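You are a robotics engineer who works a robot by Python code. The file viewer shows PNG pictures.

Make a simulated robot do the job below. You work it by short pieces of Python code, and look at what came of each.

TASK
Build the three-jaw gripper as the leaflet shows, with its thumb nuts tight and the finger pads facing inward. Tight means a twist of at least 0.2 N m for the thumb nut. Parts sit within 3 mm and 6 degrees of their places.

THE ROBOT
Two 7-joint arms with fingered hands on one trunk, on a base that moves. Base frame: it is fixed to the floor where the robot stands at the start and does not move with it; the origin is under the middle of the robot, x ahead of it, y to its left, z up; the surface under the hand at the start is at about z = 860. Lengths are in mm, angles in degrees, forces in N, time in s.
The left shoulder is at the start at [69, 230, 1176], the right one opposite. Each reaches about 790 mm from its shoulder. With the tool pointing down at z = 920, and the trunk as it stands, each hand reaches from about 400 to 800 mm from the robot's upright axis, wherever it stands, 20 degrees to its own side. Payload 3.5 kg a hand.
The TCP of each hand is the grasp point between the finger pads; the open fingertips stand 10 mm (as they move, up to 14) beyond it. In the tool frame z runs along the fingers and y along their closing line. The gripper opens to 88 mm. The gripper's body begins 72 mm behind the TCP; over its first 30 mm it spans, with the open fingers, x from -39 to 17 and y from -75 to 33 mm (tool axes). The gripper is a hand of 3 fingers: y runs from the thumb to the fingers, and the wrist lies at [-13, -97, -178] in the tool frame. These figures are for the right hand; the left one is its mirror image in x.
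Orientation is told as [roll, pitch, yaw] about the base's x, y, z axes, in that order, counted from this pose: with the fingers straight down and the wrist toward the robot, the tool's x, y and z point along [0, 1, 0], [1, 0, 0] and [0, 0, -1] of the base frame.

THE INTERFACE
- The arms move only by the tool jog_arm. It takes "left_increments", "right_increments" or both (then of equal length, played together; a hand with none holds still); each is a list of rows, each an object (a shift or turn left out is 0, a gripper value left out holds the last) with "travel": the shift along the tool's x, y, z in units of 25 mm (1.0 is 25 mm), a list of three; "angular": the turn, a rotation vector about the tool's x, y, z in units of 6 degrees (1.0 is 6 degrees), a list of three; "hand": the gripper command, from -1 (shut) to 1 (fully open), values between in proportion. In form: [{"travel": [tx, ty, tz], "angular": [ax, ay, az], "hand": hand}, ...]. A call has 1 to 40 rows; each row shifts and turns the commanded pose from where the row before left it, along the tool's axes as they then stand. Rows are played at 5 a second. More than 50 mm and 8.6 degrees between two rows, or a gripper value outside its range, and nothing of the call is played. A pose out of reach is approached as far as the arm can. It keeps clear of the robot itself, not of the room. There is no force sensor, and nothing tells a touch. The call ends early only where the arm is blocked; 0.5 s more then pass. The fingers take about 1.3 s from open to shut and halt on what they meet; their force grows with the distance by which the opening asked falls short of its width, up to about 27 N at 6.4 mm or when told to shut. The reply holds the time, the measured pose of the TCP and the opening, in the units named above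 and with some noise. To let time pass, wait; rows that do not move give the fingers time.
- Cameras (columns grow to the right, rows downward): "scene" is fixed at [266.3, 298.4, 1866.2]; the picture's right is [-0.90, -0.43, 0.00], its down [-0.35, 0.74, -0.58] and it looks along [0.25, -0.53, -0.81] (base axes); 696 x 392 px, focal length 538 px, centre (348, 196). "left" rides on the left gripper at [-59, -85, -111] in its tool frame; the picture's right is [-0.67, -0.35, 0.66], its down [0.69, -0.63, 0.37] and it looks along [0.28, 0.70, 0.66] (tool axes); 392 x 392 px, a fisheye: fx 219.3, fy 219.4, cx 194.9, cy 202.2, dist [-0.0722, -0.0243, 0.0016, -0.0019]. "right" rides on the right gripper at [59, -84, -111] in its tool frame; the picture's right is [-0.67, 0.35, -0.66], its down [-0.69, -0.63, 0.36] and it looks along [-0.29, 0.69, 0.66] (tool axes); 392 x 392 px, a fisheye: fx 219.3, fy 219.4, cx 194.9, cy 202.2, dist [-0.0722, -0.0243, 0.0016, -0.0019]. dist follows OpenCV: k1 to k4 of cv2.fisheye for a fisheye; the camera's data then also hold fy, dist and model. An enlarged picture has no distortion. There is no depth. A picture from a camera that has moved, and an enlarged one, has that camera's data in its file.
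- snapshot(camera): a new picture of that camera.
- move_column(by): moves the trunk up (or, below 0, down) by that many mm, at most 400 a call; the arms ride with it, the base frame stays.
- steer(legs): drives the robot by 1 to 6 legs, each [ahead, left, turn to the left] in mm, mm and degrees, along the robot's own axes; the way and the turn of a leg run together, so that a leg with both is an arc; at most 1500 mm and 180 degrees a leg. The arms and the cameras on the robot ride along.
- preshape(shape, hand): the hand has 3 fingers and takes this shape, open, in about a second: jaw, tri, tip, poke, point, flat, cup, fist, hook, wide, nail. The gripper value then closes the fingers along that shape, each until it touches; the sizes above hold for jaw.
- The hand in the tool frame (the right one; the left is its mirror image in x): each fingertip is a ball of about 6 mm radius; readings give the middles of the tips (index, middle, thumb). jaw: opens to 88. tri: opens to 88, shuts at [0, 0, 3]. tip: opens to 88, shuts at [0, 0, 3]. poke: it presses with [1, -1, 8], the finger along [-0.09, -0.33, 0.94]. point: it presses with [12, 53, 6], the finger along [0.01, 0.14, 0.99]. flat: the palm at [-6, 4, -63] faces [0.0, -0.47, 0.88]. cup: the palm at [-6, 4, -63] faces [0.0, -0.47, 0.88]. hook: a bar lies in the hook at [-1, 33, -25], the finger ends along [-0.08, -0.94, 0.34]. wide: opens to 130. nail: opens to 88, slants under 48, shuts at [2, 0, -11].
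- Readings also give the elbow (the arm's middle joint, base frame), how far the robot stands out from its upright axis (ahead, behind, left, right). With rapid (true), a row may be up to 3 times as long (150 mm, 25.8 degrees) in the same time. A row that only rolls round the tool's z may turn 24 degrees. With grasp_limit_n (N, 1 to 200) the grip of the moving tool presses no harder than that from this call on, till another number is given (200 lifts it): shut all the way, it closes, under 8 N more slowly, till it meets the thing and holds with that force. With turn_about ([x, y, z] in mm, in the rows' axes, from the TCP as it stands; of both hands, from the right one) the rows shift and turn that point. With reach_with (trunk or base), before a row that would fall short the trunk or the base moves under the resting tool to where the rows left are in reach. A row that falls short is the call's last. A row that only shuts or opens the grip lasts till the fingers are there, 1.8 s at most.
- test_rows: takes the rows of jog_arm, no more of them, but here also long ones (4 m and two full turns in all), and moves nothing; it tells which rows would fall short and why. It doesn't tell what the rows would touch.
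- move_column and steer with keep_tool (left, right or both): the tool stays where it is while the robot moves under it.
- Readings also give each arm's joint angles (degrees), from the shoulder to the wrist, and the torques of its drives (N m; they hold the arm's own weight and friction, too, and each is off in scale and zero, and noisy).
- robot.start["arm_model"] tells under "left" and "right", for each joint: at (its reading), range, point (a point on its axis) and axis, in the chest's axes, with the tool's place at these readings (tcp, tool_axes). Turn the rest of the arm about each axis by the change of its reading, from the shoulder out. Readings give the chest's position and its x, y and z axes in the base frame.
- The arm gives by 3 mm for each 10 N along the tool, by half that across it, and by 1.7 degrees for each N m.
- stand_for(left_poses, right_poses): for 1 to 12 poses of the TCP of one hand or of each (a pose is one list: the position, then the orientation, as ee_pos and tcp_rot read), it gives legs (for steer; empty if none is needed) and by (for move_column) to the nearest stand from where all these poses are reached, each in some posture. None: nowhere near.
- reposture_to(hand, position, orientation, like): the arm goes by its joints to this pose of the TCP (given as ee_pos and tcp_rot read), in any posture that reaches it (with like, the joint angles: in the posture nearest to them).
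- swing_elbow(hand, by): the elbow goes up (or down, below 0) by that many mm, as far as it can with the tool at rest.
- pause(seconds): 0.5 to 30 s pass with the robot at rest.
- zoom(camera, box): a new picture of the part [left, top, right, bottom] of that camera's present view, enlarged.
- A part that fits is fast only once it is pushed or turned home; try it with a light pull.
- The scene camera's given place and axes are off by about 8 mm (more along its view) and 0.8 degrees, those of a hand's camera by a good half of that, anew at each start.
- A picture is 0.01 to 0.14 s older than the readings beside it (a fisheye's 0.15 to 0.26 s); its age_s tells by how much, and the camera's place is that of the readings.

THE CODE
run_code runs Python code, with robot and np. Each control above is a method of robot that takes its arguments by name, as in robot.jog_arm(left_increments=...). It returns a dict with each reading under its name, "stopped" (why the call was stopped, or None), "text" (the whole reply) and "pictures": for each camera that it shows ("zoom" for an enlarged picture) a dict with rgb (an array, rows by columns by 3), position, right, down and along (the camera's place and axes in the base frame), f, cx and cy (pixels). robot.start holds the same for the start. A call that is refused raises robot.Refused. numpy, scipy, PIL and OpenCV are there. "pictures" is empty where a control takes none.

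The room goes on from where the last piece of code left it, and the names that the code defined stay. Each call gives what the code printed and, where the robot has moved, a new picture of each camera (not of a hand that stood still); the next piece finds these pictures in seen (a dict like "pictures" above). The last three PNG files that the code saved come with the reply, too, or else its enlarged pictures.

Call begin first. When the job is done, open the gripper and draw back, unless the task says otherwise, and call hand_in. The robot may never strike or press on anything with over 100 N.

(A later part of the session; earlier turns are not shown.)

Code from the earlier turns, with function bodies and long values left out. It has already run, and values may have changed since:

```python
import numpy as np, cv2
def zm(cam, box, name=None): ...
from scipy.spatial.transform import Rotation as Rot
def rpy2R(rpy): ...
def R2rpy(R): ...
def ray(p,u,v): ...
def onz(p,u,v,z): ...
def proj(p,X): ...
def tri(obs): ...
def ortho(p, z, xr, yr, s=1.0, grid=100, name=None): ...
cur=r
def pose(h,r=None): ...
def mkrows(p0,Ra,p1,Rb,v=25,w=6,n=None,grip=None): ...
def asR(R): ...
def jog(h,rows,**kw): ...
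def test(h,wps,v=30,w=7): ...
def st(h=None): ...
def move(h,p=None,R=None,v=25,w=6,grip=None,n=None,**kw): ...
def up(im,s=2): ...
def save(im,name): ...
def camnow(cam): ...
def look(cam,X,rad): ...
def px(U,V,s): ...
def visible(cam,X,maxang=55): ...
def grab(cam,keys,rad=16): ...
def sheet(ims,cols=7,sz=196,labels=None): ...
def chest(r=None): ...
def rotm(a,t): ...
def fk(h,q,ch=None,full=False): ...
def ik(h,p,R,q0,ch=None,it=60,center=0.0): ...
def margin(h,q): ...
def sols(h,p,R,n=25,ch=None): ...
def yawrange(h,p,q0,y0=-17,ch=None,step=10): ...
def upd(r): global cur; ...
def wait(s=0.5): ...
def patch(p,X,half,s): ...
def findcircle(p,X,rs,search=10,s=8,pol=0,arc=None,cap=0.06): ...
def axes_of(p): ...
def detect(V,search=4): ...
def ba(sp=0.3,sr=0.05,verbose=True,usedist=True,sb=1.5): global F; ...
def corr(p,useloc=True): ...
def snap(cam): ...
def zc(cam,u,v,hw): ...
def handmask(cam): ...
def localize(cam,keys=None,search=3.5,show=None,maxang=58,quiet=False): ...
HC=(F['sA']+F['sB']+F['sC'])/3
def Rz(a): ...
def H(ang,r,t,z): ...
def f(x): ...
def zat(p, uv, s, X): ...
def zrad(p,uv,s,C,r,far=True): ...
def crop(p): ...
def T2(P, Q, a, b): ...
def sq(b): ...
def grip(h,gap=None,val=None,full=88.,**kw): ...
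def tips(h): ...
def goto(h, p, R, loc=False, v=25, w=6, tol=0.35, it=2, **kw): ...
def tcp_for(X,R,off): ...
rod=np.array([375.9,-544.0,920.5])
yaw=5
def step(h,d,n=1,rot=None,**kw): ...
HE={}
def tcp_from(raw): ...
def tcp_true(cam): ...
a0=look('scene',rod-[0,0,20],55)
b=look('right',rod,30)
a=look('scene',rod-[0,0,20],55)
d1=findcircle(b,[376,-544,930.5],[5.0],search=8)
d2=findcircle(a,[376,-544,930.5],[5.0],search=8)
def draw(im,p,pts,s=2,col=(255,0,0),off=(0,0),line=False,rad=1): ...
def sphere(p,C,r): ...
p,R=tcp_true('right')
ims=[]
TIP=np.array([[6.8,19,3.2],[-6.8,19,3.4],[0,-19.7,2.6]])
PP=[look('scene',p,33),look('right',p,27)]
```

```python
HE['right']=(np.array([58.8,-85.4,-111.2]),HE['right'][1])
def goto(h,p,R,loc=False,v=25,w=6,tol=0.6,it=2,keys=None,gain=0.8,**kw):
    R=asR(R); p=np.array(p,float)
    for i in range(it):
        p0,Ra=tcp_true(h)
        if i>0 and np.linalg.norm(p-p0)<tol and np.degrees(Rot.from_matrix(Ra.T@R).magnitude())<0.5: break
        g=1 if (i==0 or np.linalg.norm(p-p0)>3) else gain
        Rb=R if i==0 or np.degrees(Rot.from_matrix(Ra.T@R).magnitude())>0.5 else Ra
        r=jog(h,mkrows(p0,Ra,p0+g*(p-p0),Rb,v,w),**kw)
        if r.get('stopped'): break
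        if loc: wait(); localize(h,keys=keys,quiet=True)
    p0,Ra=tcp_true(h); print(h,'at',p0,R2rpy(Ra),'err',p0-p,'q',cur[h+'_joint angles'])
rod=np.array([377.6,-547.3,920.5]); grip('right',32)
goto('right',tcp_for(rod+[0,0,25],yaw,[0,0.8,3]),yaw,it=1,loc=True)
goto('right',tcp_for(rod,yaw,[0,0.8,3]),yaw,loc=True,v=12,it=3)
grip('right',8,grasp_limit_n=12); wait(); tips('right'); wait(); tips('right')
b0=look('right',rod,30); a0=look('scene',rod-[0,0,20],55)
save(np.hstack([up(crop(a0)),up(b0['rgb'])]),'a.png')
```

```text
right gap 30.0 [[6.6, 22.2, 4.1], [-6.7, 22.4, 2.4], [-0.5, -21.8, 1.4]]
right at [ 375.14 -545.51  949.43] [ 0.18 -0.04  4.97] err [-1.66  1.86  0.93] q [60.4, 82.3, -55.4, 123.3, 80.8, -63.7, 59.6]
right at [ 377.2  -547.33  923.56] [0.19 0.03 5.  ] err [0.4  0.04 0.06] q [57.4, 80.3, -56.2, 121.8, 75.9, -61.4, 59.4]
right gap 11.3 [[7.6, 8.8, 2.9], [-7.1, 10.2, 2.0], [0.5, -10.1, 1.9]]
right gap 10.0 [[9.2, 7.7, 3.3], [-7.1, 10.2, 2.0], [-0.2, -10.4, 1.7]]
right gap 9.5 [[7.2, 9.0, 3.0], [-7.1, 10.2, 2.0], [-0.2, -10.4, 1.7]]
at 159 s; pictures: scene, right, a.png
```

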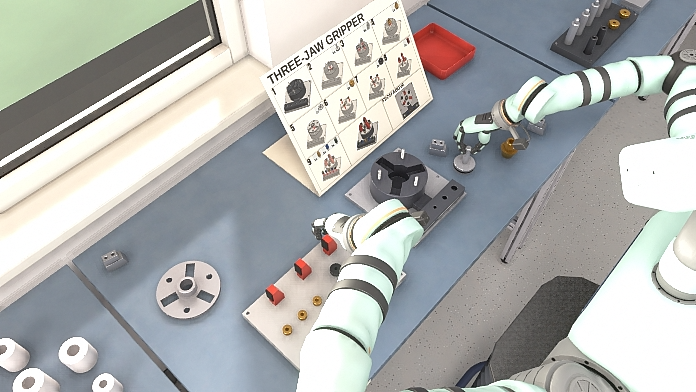

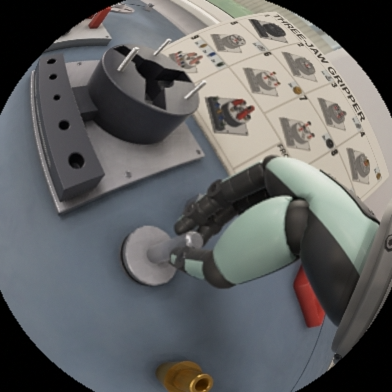

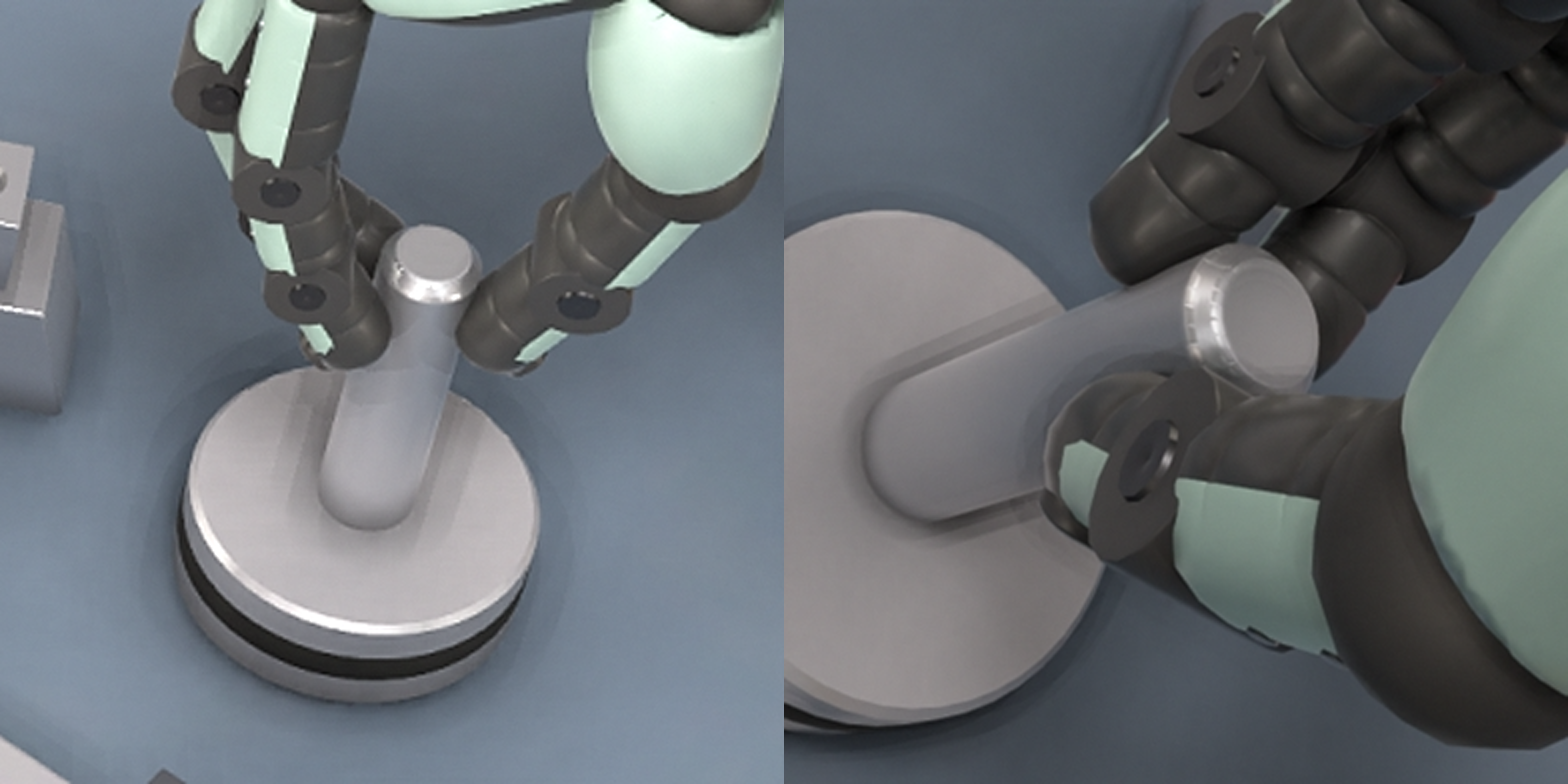

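```python
def circ3d(views,X,rs,search=4,s=6,**kw):
    X=np.array(X,float)
    for it in range(2):
        ds=[findcircle(p,X,rs,search=search if it==0 else 1.5,s=s,**kw) for p in views]
        X,res=tri([(p,*d['uv']) for p,d in zip(views,ds)])
    return X,res,ds
step('right',[0,0,20],n=4); wait(); tips('right'); localize('right',quiet=True)
def meas_piston(top):
    vs=[look('right',top-[0,0,40],42),look('scene',top-[0,0,35],50)]
    A,ra,da=circ3d(vs,top,[4.9,5.0,5.1]); B,rb,db=circ3d(vs,top-[0,0,54.5],np.arange(24.4,25.1,.1),s=5)
    p,R=tcp_true('right')
    print('top',A,ra,[round(d['score'],2) for d in da],'disc',B,rb,[(round(d['score'],2),round(d['r'],1)) for d in db]); print('in hand',R.T@(A-p),R.T@(B-p),'tilt',np.degrees((A-B)[:2]/54))
    save(np.hstack([up(vs[0]['rgb']),up(crop(vs[1]))]),'a.png'); save(sheet([d['vis'] for d in da+db],4,200),'b.png')
    return A,B
A,B=meas_piston(np.array([377.6,-547.3,950.5]))
```

```text
right gap 7.8 [[8.3, 8.1, 3.7], [-7.3, 9.9, 2.9], [-0.2, -11.2, 2.1]]
top [ 378.49 -547.18  950.63] [0.31 0.31] [0.7, 0.75] disc [ 377.86 -548.51  895.39] [0. 0.] [(0.72, 24.9), (0.81, 24.8)]
in hand [ 0.21  0.58 -6.86] [-1.22 -0.2  48.38] tilt [0.67 1.41]
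at 161 s; pictures: scene, right, a.png, b.png
```

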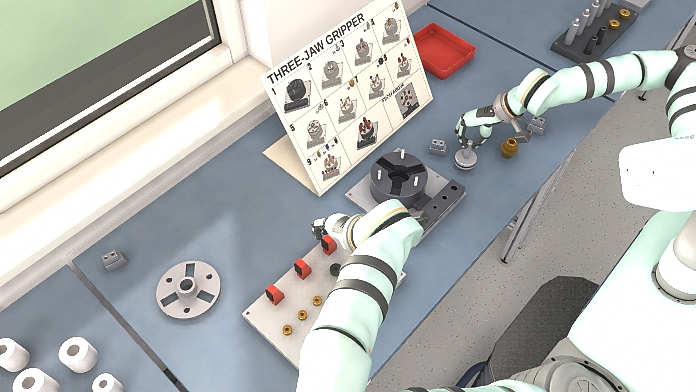

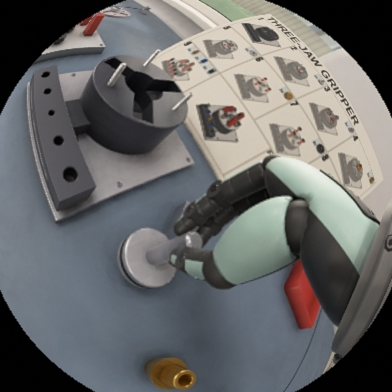

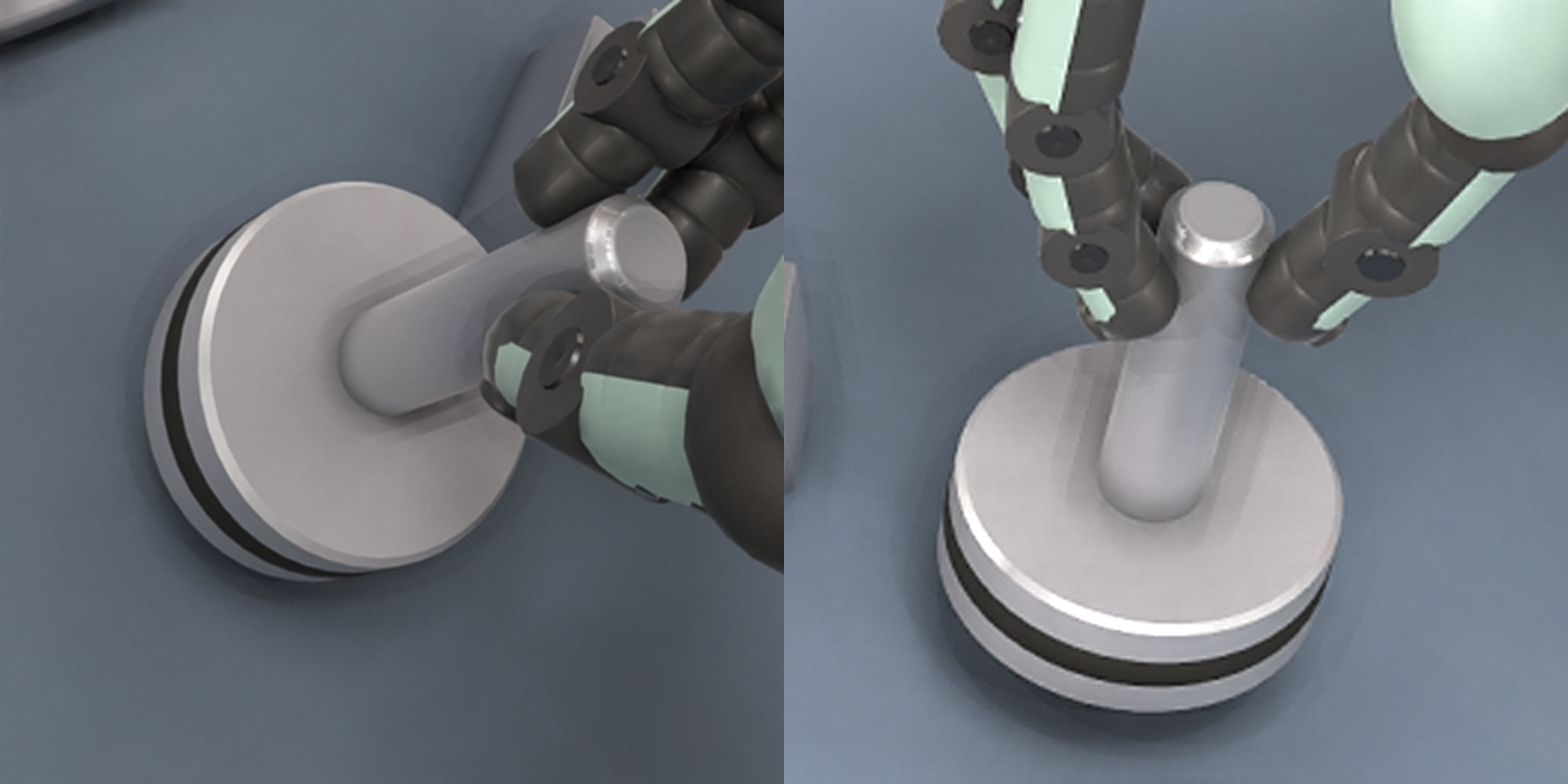

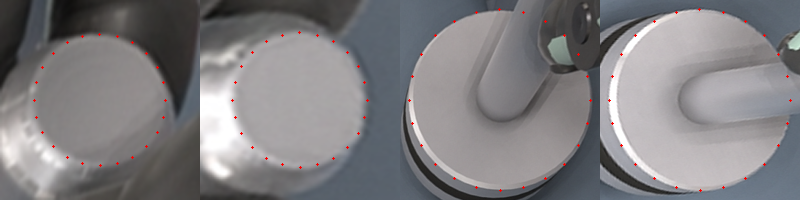

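```python
p,R=tcp_true('right'); hA=R.T@(A-p); hB=R.T@(B-p); ax=(hB-hA)/np.linalg.norm(hB-hA); hBot=hA+70*ax
step('right',[0,0,88],n=7); tips('right')
def align(R,axt):  # smallest turn that makes tool-frame vector axt point straight down
    a=R@axt; v=np.cross(a,[0,0,-1.]); s=np.linalg.norm(v)
    return R if s<1e-9 else Rot.from_rotvec(v/s*np.arcsin(s)).as_matrix()@R
Rt=align(asR(10),ax)
goto('right',tcp_for([HC[0],HC[1],968],Rt,hBot),Rt,v=15,it=1,loc=True); tips('right')
goto('right',tcp_for([HC[0],HC[1],932],Rt,hBot),Rt,v=10,it=1,loc=True); tips('right')
p,R=tcp_true('right'); A,B=meas_piston(p+R@hA); print('bottom',A+(B-A)/np.linalg.norm(B-A)*70-[HC[0],HC[1],0])
```

```text
right gap 6.2 [[7.5, 9.4, 4.3], [-6.7, 10.2, 4.0], [0.1, -12.2, 3.0]]
right at [ 491.6  -412.84 1027.85] [ 1.42 -0.88 10.1 ] err [ 0.56  2.52 -3.29] q [84.0, 53.4, -59.4, 103.1, 90.3, -81.5, 66.5]
right gap 7.3 [[6.7, 9.9, 3.2], [-7.1, 10.0, 3.3], [-0.5, -10.3, 2.5]]
right at [ 491.38 -415.95  997.3 ] [ 1.38 -0.9  10.1 ] err [ 0.34 -0.59  2.16] q [80.3, 52.9, -60.2, 103.4, 85.7, -78.7, 65.8]
right gap 7.3 [[6.7, 9.9, 3.2], [-7.1, 10.0, 3.3], [-0.5, -10.3, 2.5]]
top [ 489.48 -414.49 1004.54] [1.27 1.27] [0.31, 0.19] disc [ 487.74 -414.6   953.68] [1.31 1.31] [(-0.01, 24.4), (0.04, 24.8)]
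in hand [ 1.94 -1.51 -7.23] [ 0.91 -4.03 43.6 ] tilt [1.84 0.11]
bottom [ -4.42   0.6  934.59]
at 168 s; pictures: scene, right, a.png, b.png
```

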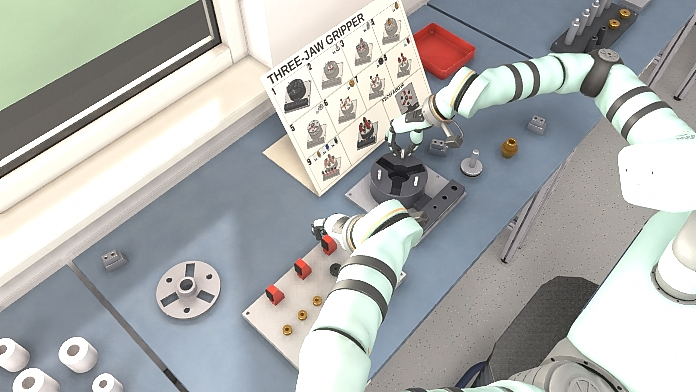

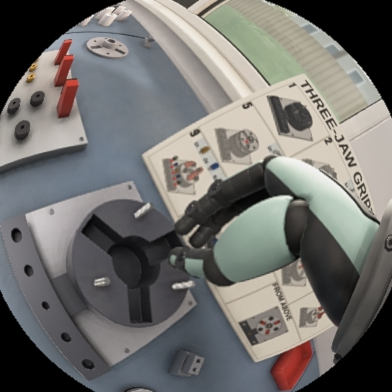

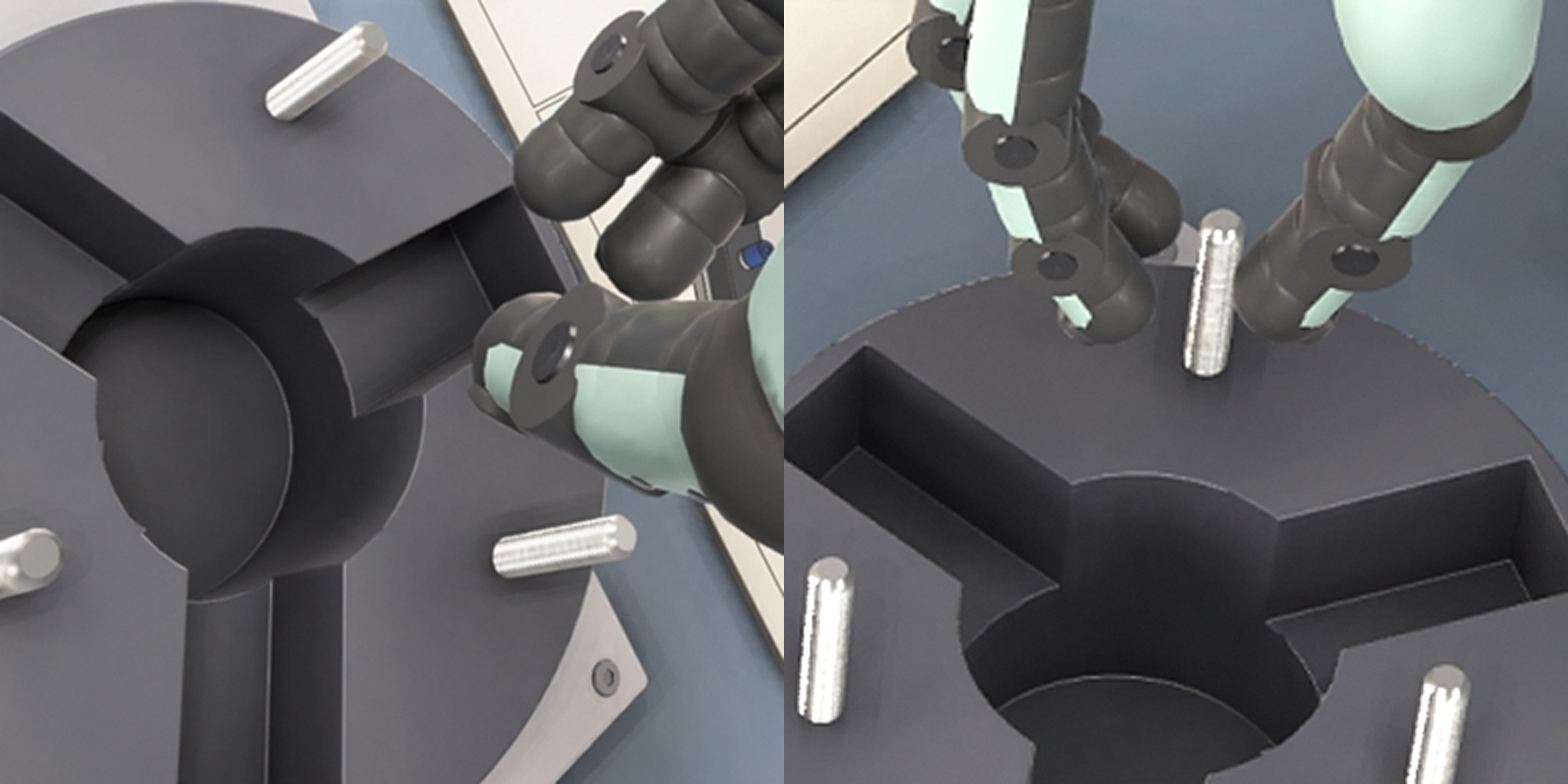

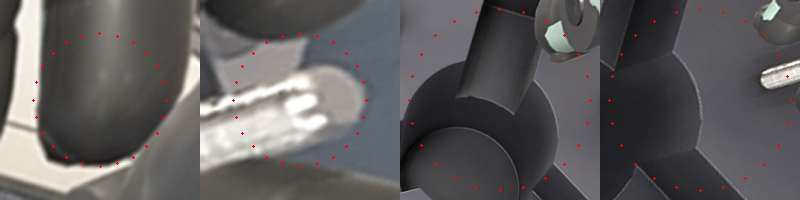

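```python
grip('right',34)
cS=corr(camnow('scene')); X=onz(cS,477,152,930.5); print(X)
goto('right',[X[0]+15,X[1]-10,1000],5,it=1,loc=True)
A,B=meas_piston(X)
```

```text
right gap 32.2 [[7.8, 22.9, 2.0], [-6.7, 22.7, 2.9], [-0.5, -24.6, 2.9]]
[ 356.89 -542.52  930.5 ]
right at [ 370.96 -552.73 1000.53] [-0.12  0.12  5.06] err [-0.92 -0.21  0.53] q [65.7, 86.5, -52.6, 123.8, 91.8, -67.8, 56.9]
top [ 359.53 -544.96  930.24] [0.16 0.16] [0.6, 0.57] disc [ 359.39 -544.57  877.11] [0.02 0.02] [(0.84, 24.8), (0.83, 24.7)]
in hand [  8.89 -10.56  70.3 ] [  9.39 -10.55 123.42] tilt [ 0.14 -0.41]
at 171 s; pictures: scene, right, a.png, b.png
```

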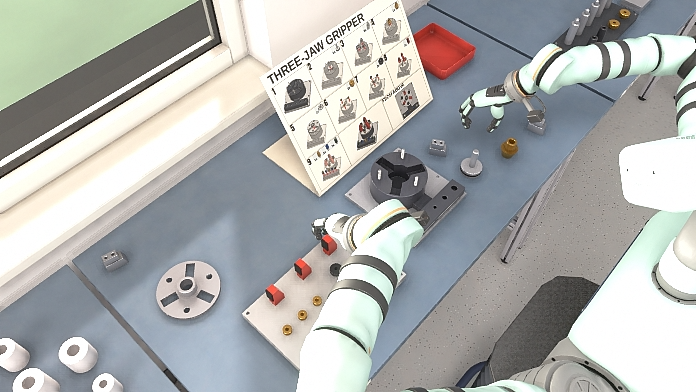

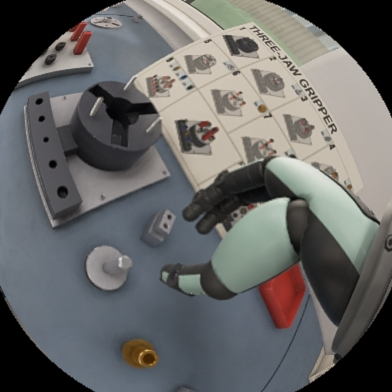

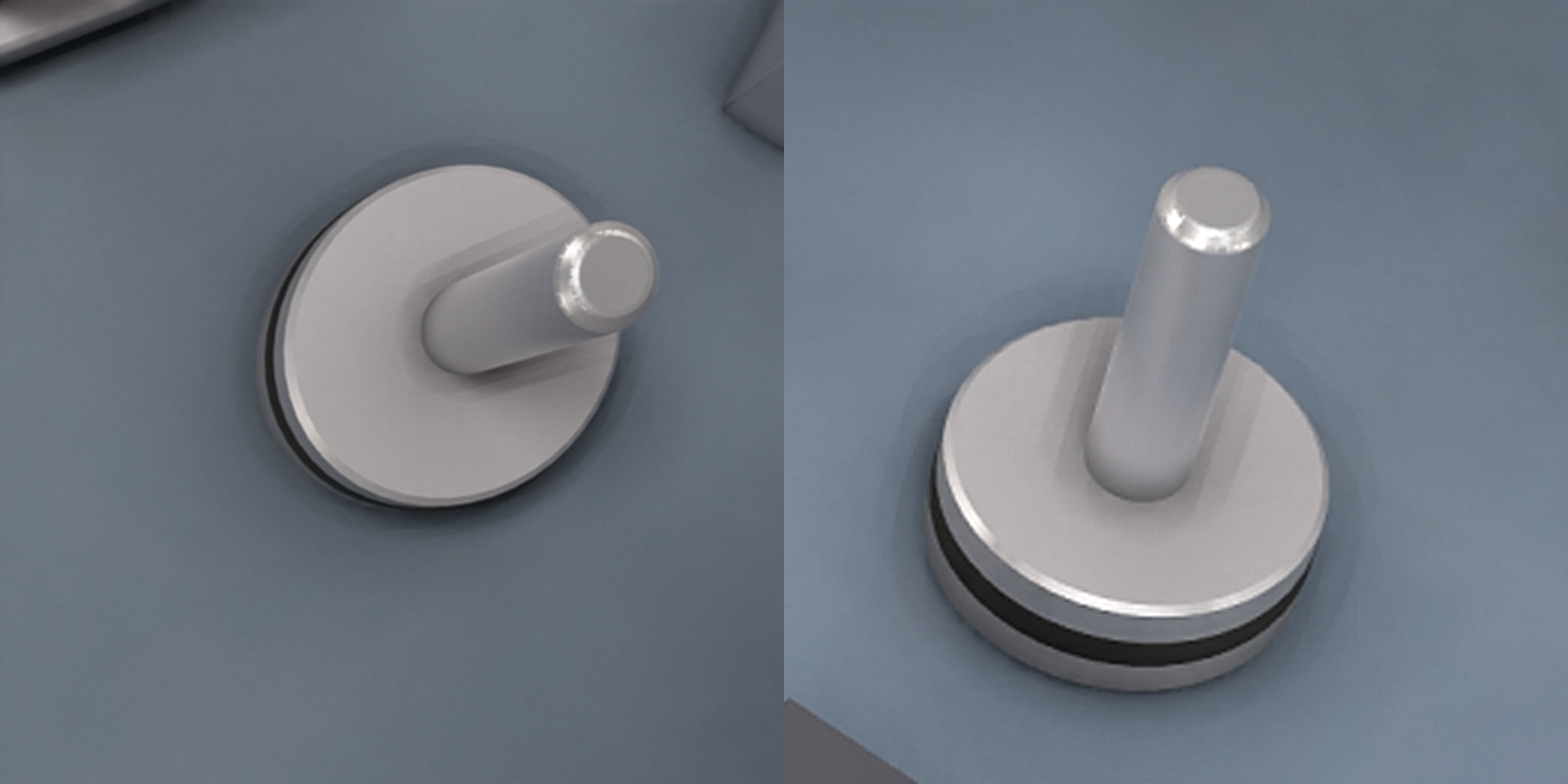

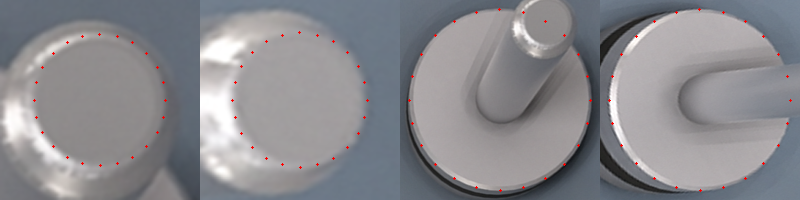

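```python
rod=np.array([359.5,-544.8,912.]); 
goto('right',tcp_for(rod+[0,0,35],yaw,[0,0.8,3]),yaw,it=1,loc=True,v=15)
goto('right',tcp_for(rod,yaw,[0,0.8,3]),yaw,loc=True,v=10,it=3)
grip('right',val=-1,grasp_limit_n=15)
for i in range(5): wait(1); tips('right')
b0=look('right',rod,30); a0=look('scene',rod-[0,0,10],50)
save(np.hstack([up(crop(a0)),up(b0['rgb'])]),'a.png')
```

```text
right at [ 356.9  -547.26  949.56] [-0.12  0.14  5.08] err [-1.8  -2.39 -0.44] q [58.4, 85.5, -54.4, 126.8, 80.2, -62.7, 60.2]
right at [ 359.01 -544.96  914.43] [ 0.13 -0.17  4.61] err [ 0.31 -0.09 -0.57] q [54.2, 82.2, -55.6, 125.5, 72.2, -60.5, 62.3]
right gap 6.7 [[8.0, 7.2, 3.2], [-8.3, 9.3, 3.2], [0.1, -10.1, 2.1]]
right gap 5.7 [[7.5, 6.7, 2.8], [-9.2, 10.0, 2.9], [0.2, -8.8, 2.1]]
right gap 5.7 [[7.5, 6.7, 2.8], [-9.2, 10.0, 2.9], [0.2, -8.8, 2.1]]
right gap 4.9 [[7.5, 6.7, 2.8], [-7.2, 9.9, 2.4], [0.2, -8.8, 2.1]]
right gap 4.9 [[7.5, 6.7, 2.8], [-7.2, 9.9, 2.4], [0.2, -8.8, 2.1]]
right gap 4.9 [[7.5, 6.7, 2.8], [-7.2, 9.9, 2.4], [0.2, -8.8, 2.1]]
at 183 s; pictures: scene, right, a.png
```

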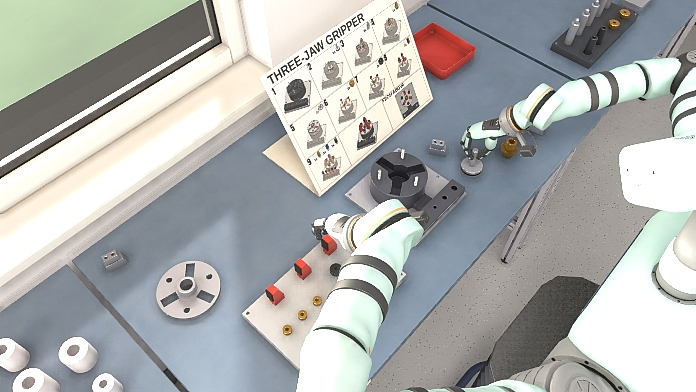

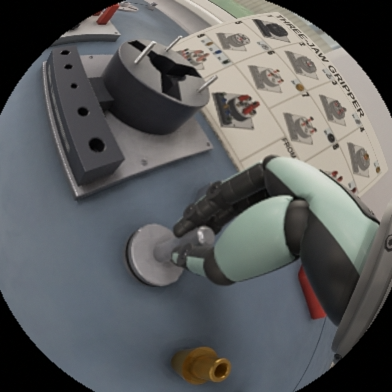

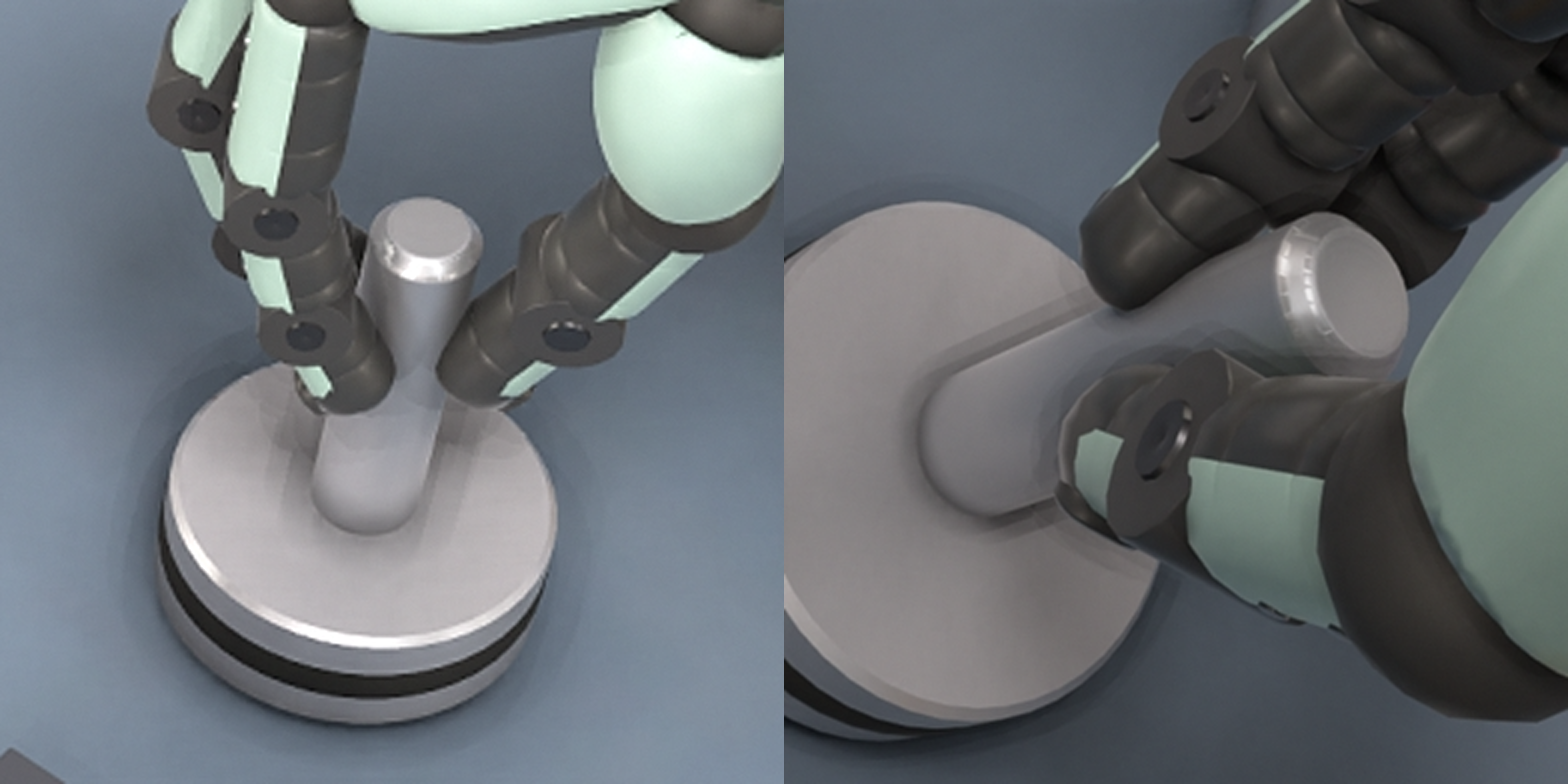

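```python
def chk():
    tips('right'); p,R=tcp_true('right'); v=look('right',p+R@np.array([0,0,-15.]),14)
    d=findcircle(v,p+R@np.array([0,0,-15.8]),np.arange(4.6,5.4,.1),search=8); print('   top in hand (assumed height)',R.T@(d['C']-p),round(d['r'],1),round(d['score'],2))
    return v['rgb']
ims=[chk()]
step('right',[0,0,8],n=2); ims.append(chk())
for i in range(2): wait(2); ims.append(chk())
p0,Ra=pose('right')
rows=mkrows(p0,Ra,p0+[0,0,8],Ra,n=1)+mkrows(p0,Ra,p0-[0,0,8],Ra,n=1)
for i in range(2): jog('right',rows*3); ims.append(chk())
rows=mkrows(p0,Ra,p0+[10,0,0],Ra,n=1)+mkrows(p0,Ra,p0-[10,0,0],Ra,n=1)
for i in range(2): jog('right',rows*3); ims.append(chk())
save(sheet(ims,4,392),'a.png')
```

```text
right gap 4.9 [[7.5, 6.7, 2.8], [-7.2, 9.9, 2.4], [0.2, -8.8, 2.1]]
   top in hand (assumed height) [ -1.37   2.93 -15.8 ] 5.1 0.64
right gap 4.9 [[7.5, 6.7, 2.8], [-7.2, 9.9, 2.4], [0.2, -8.8, 2.1]]
   top in hand (assumed height) [ -1.67   3.13 -15.79] 5.0 0.6
right gap 5.0 [[8.1, 6.4, 3.1], [-7.2, 9.9, 2.4], [0.2, -8.8, 2.1]]
   top in hand (assumed height) [ -1.63   3.03 -15.79] 4.9 0.6
right gap 5.2 [[8.1, 6.4, 3.1], [-7.2, 9.9, 2.4], [0.2, -8.8, 2.1]]
   top in hand (assumed height) [ -1.56   2.98 -15.79] 5.0 0.62
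right gap 5.2 [[8.1, 6.4, 3.1], [-7.2, 9.9, 2.4], [0.2, -8.8, 2.1]]
   top in hand (assumed height) [ -1.63   2.93 -15.8 ] 5.0 0.6
right gap 5.2 [[8.1, 6.4, 3.1], [-8.3, 10.1, 3.1], [0.2, -8.8, 2.1]]
   top in hand (assumed height) [ -1.69   2.88 -15.79] 5.0 0.61
right gap 5.2 [[8.1, 6.4, 3.1], [-8.3, 10.1, 3.1], [0.2, -8.8, 2.1]]
   top in hand (assumed height) [ -1.68   2.89 -15.79] 5.0 0.61
right gap 5.2 [[8.1, 6.4, 3.1], [-8.3, 10.1, 3.1], [0.2, -8.8, 2.1]]
   top in hand (assumed height) [ -1.86   2.82 -15.79] 5.0 0.61
at 194 s; pictures: scene, right, a.png
```

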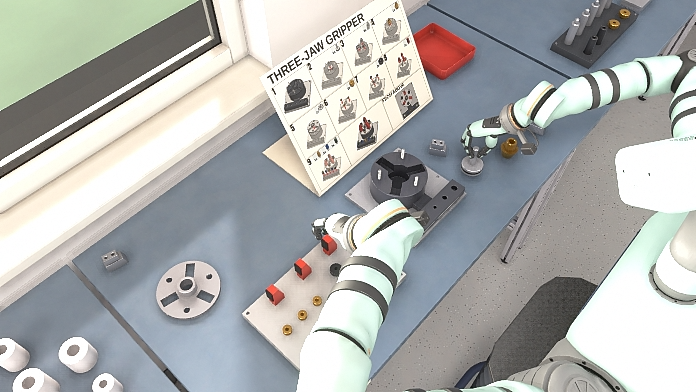

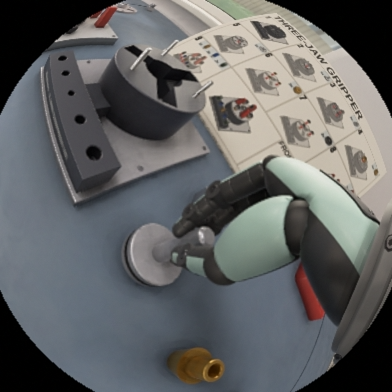

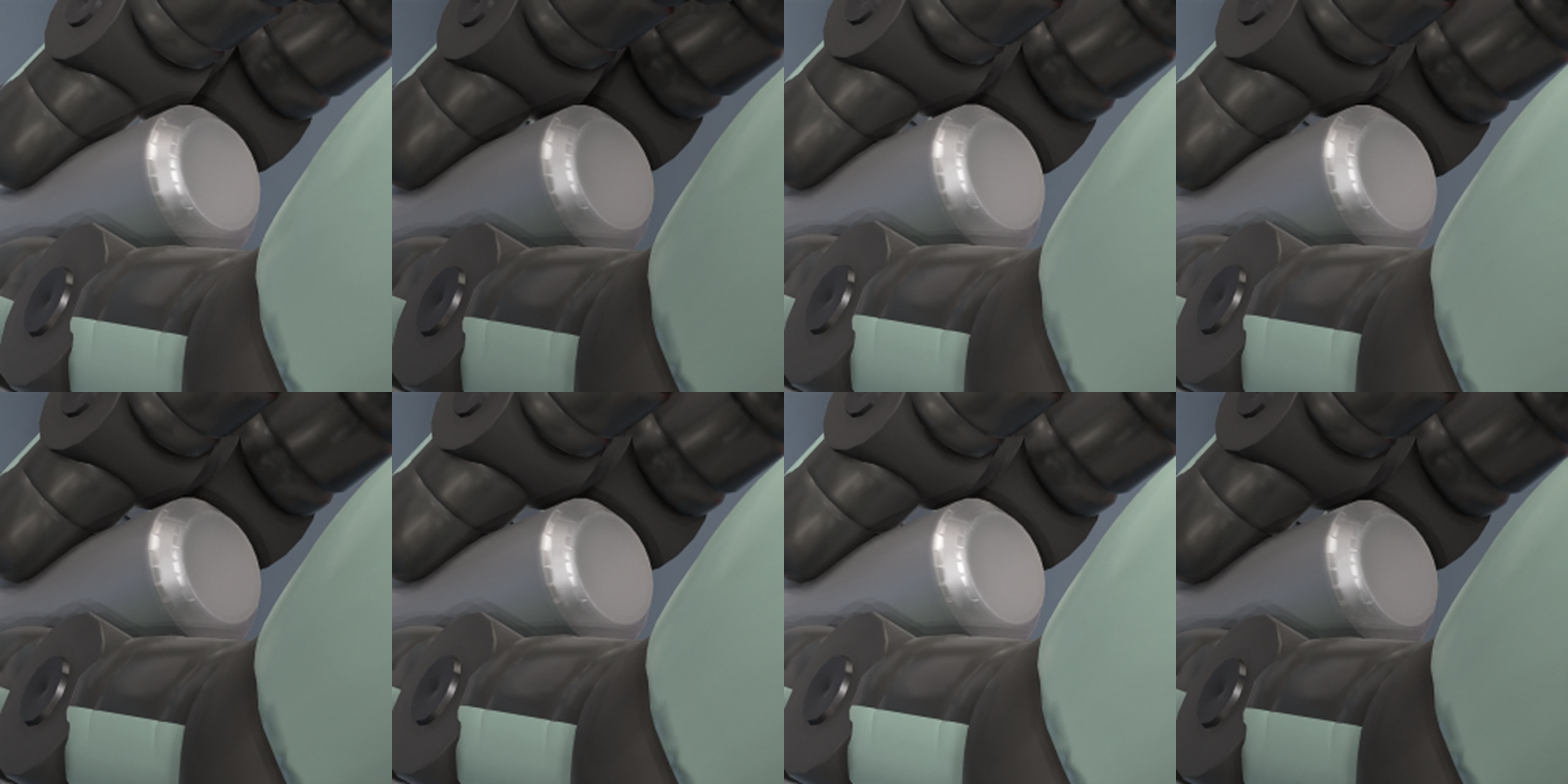

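```python
localize('right',quiet=True); p,R=tcp_true('right'); A,B=meas_piston(p+R@np.array([-1.6,2.9,-15.8]))
hA=R.T@(A-p); hB=R.T@(B-p); ax=(hB-hA)/np.linalg.norm(hB-hA); hBot=hA+70*ax
step('right',[0,0,45],n=6); chk(); step('right',[0,0,50],n=6); chk()
Rt=align(asR(12),ax)
goto('right',tcp_for([HC[0],HC[1],966],Rt,hBot),Rt,v=10,it=1,loc=True); chk()
goto('right',tcp_for([HC[0],HC[1],932],Rt,hBot),Rt,v=7,it=1,loc=True); tips('right')
p,R=tcp_true('right'); A,B=meas_piston(p+R@hA); print('bottom',A+(B-A)/np.linalg.norm(B-A)*70-[HC[0],HC[1],0])
```

```text
top [ 361.47 -544.66  940.39] [0.08 0.08] [0.63, 0.61] disc [ 359.1  -543.88  886.34] [0.68 0.68] [(0.61, 25.0), (0.56, 24.8)]
in hand [ -0.41   1.09 -17.76] [ 0.47 -1.41 36.29] tilt [ 2.51 -0.82]
right gap 5.2 [[8.1, 6.4, 3.1], [-8.3, 10.1, 3.1], [0.2, -8.8, 2.1]]
   top in hand (assumed height) [ -2.     2.73 -15.8 ] 4.9 0.59
right gap 5.2 [[8.1, 6.4, 3.1], [-8.3, 10.1, 3.1], [0.2, -8.8, 2.1]]
   top in hand (assumed height) [ -1.96   2.71 -15.8 ] 5.0 0.59
right at [ 490.49 -416.38 1018.21] [-0.9  -2.63 12.14] err [-0.74 -1.2   0.01] q [82.4, 54.1, -58.6, 105.3, 86.9, -80.7, 64.8]
right gap 5.3 [[8.1, 6.4, 3.1], [-8.3, 10.1, 3.1], [0.2, -8.8, 2.1]]
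   top in hand (assumed height) [ -2.28   2.75 -15.64] 5.0 0.58
right at [ 492.09 -414.34  984.72] [-0.87 -2.62 12.15] err [0.86 0.85 0.52] q [78.8, 52.6, -59.8, 105.2, 81.6, -78.0, 64.8]
right gap 5.3 [[8.1, 6.4, 3.1], [-8.3, 10.1, 3.1], [0.2, -8.8, 2.1]]
top [ 493.7  -415.2  1001.41] [0.02 0.02] [0.66, 0.62] disc [ 493.26 -414.2   948.32] [0.08 0.08] [(0.75, 24.7), (0.69, 24.6)]
in hand [ -1.43   2.16 -16.59] [ 0.44 -0.49 36.42] tilt [ 0.46 -1.06]
bottom [  1.61   1.36 931.43]
at 204 s; pictures: scene, right, a.png, b.png
```

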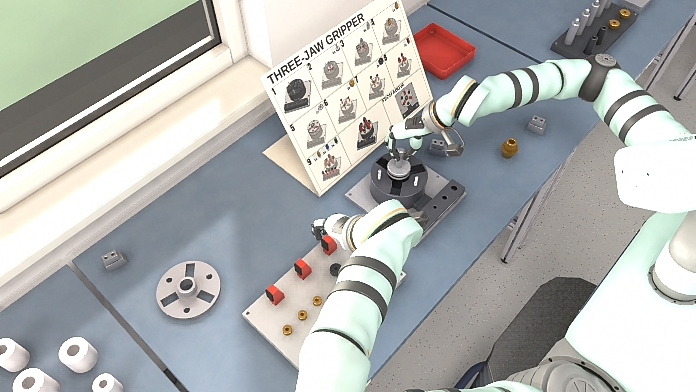

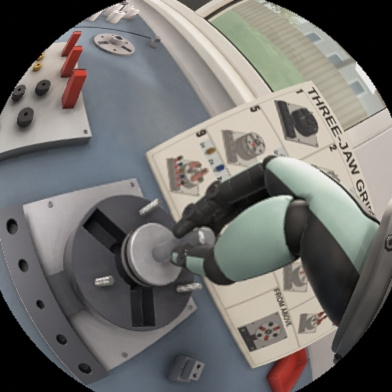

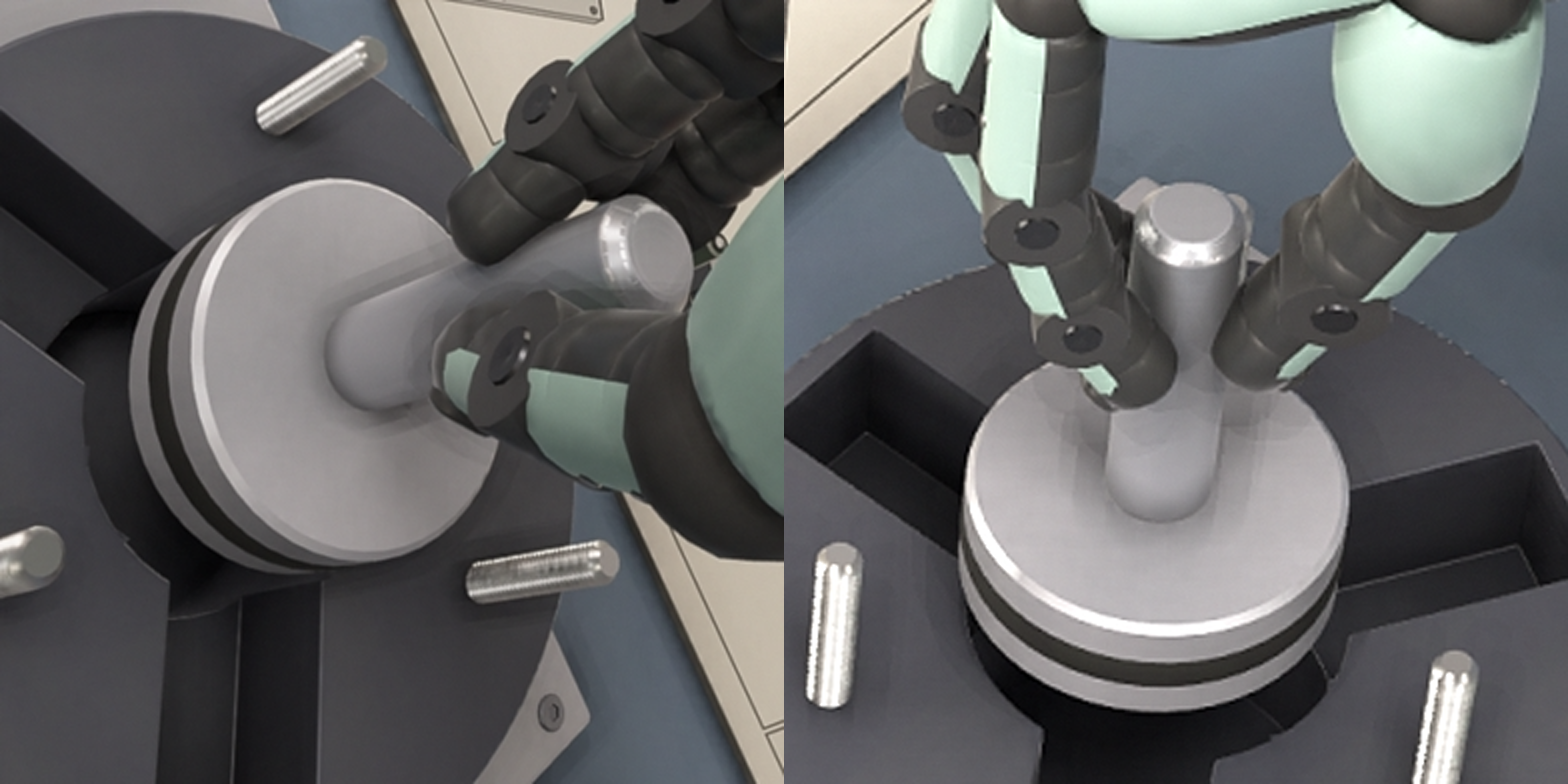

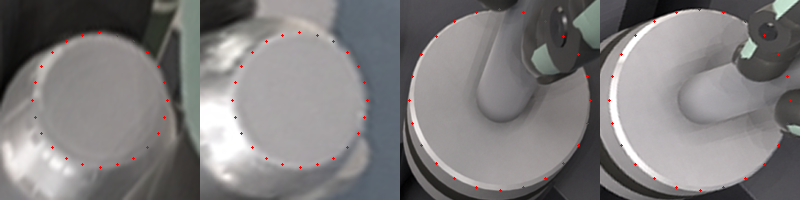

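```python
hA=R.T@(A-p); hB=R.T@(B-p); ax=(hB-hA)/np.linalg.norm(hB-hA); hBot=hA+70*ax
Rt=align(R,ax)
goto('right',tcp_for([HC[0],HC[1],926],Rt,hBot),Rt,v=4,it=3,tol=0.5,loc=True); tips('right')
p,R=tcp_true('right'); A,B=meas_piston(p+R@hA); print('bottom',A+(B-A)/np.linalg.norm(B-A)*70-[HC[0],HC[1],0])
```

```text
right at [ 489.91 -414.37  979.47] [-2.03 -2.74 12.2 ] err [-0.13  0.32  0.19] q [78.4, 52.4, -60.4, 106.2, 79.9, -78.5, 65.8]
right gap 5.3 [[8.1, 6.4, 3.1], [-8.3, 10.1, 3.1], [0.2, -8.8, 2.1]]
top [ 491.42 -414.86  996.02] [0.17 0.17] [0.67, 0.45] disc [ 491.42 -414.9   942.58] [0.22 0.22] [(0.77, 24.8), (0.69, 24.7)]
in hand [ -1.38   2.17 -16.42] [ 0.48 -0.41 36.92] tilt [0.01 0.04]
bottom [ -0.1    0.33 926.02]
at 207 s; pictures: scene, right, a.png, b.png
```

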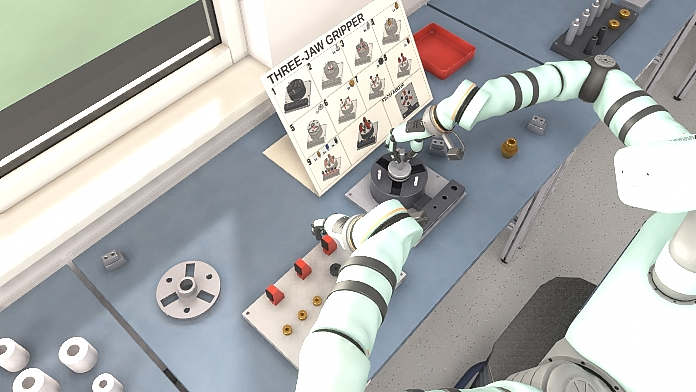

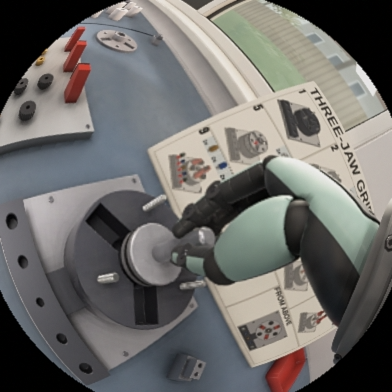

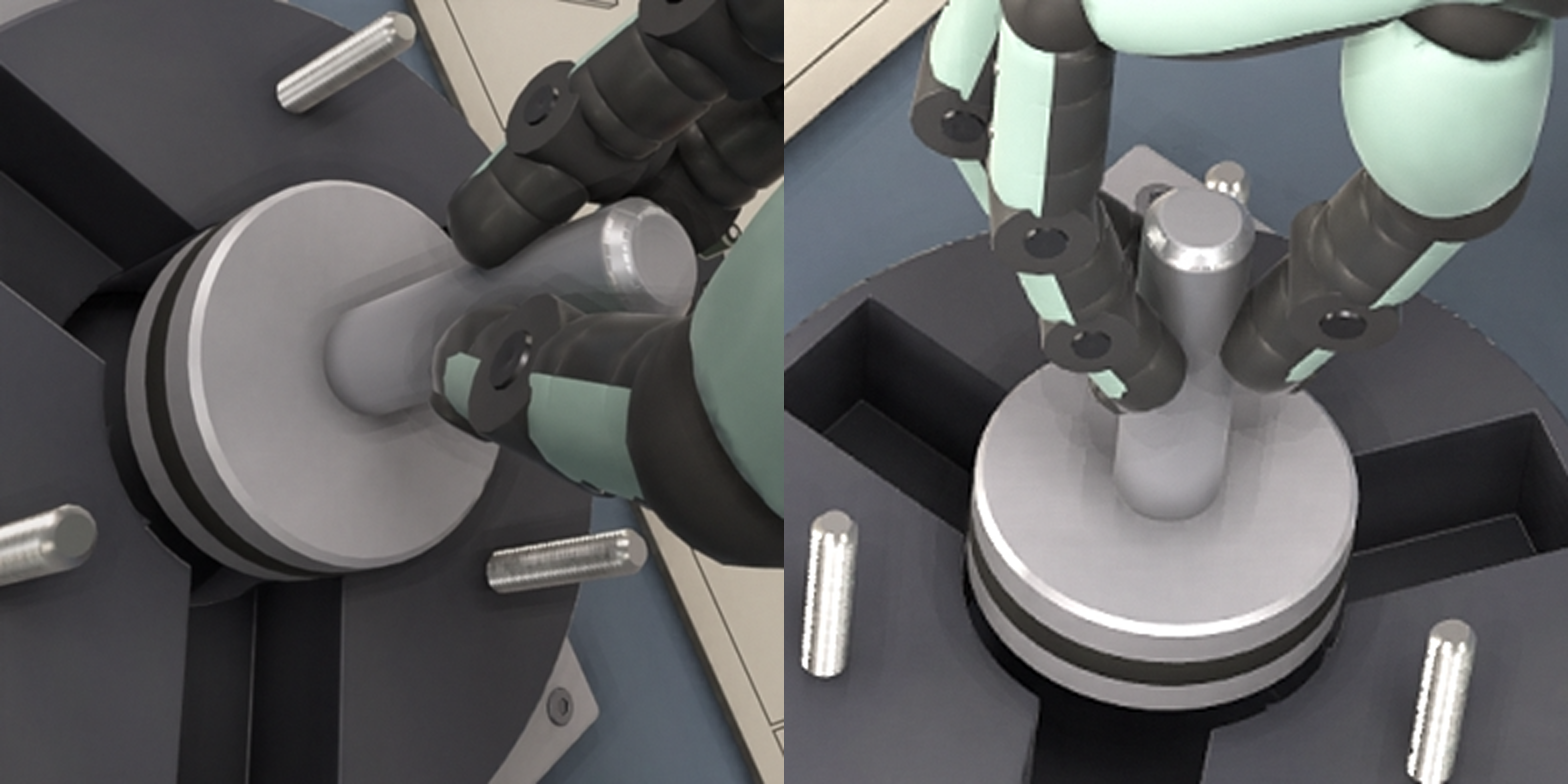

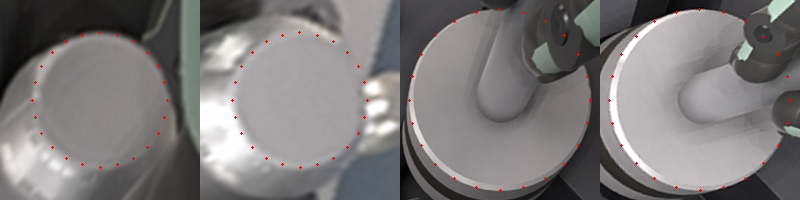

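```python
step('right',[0,0,-10],n=5); wait(); localize('right',quiet=True); tips('right')
p,R=tcp_true('right'); print(p); A,B=meas_piston(p+R@hA); print('bottom',A+(B-A)/np.linalg.norm(B-A)*70-[HC[0],HC[1],0])
```

```text
right gap 5.5 [[6.9, 6.6, 3.0], [-8.3, 10.1, 3.1], [0.2, -8.8, 2.1]]
[ 489.81 -414.69  969.57]
top [ 491.33 -415.79  986.1 ] [0.08 0.08] [0.63, 0.51] disc [ 491.27 -415.64  932.76] [0.16 0.16] [(0.78, 24.8), (0.69, 24.7)]
in hand [ -1.98   2.05 -16.39] [ 0.06 -0.55 36.84] tilt [ 0.06 -0.16]
bottom [ -0.26  -0.35 916.1 ]
at 208 s; pictures: scene, right, a.png, b.png
```

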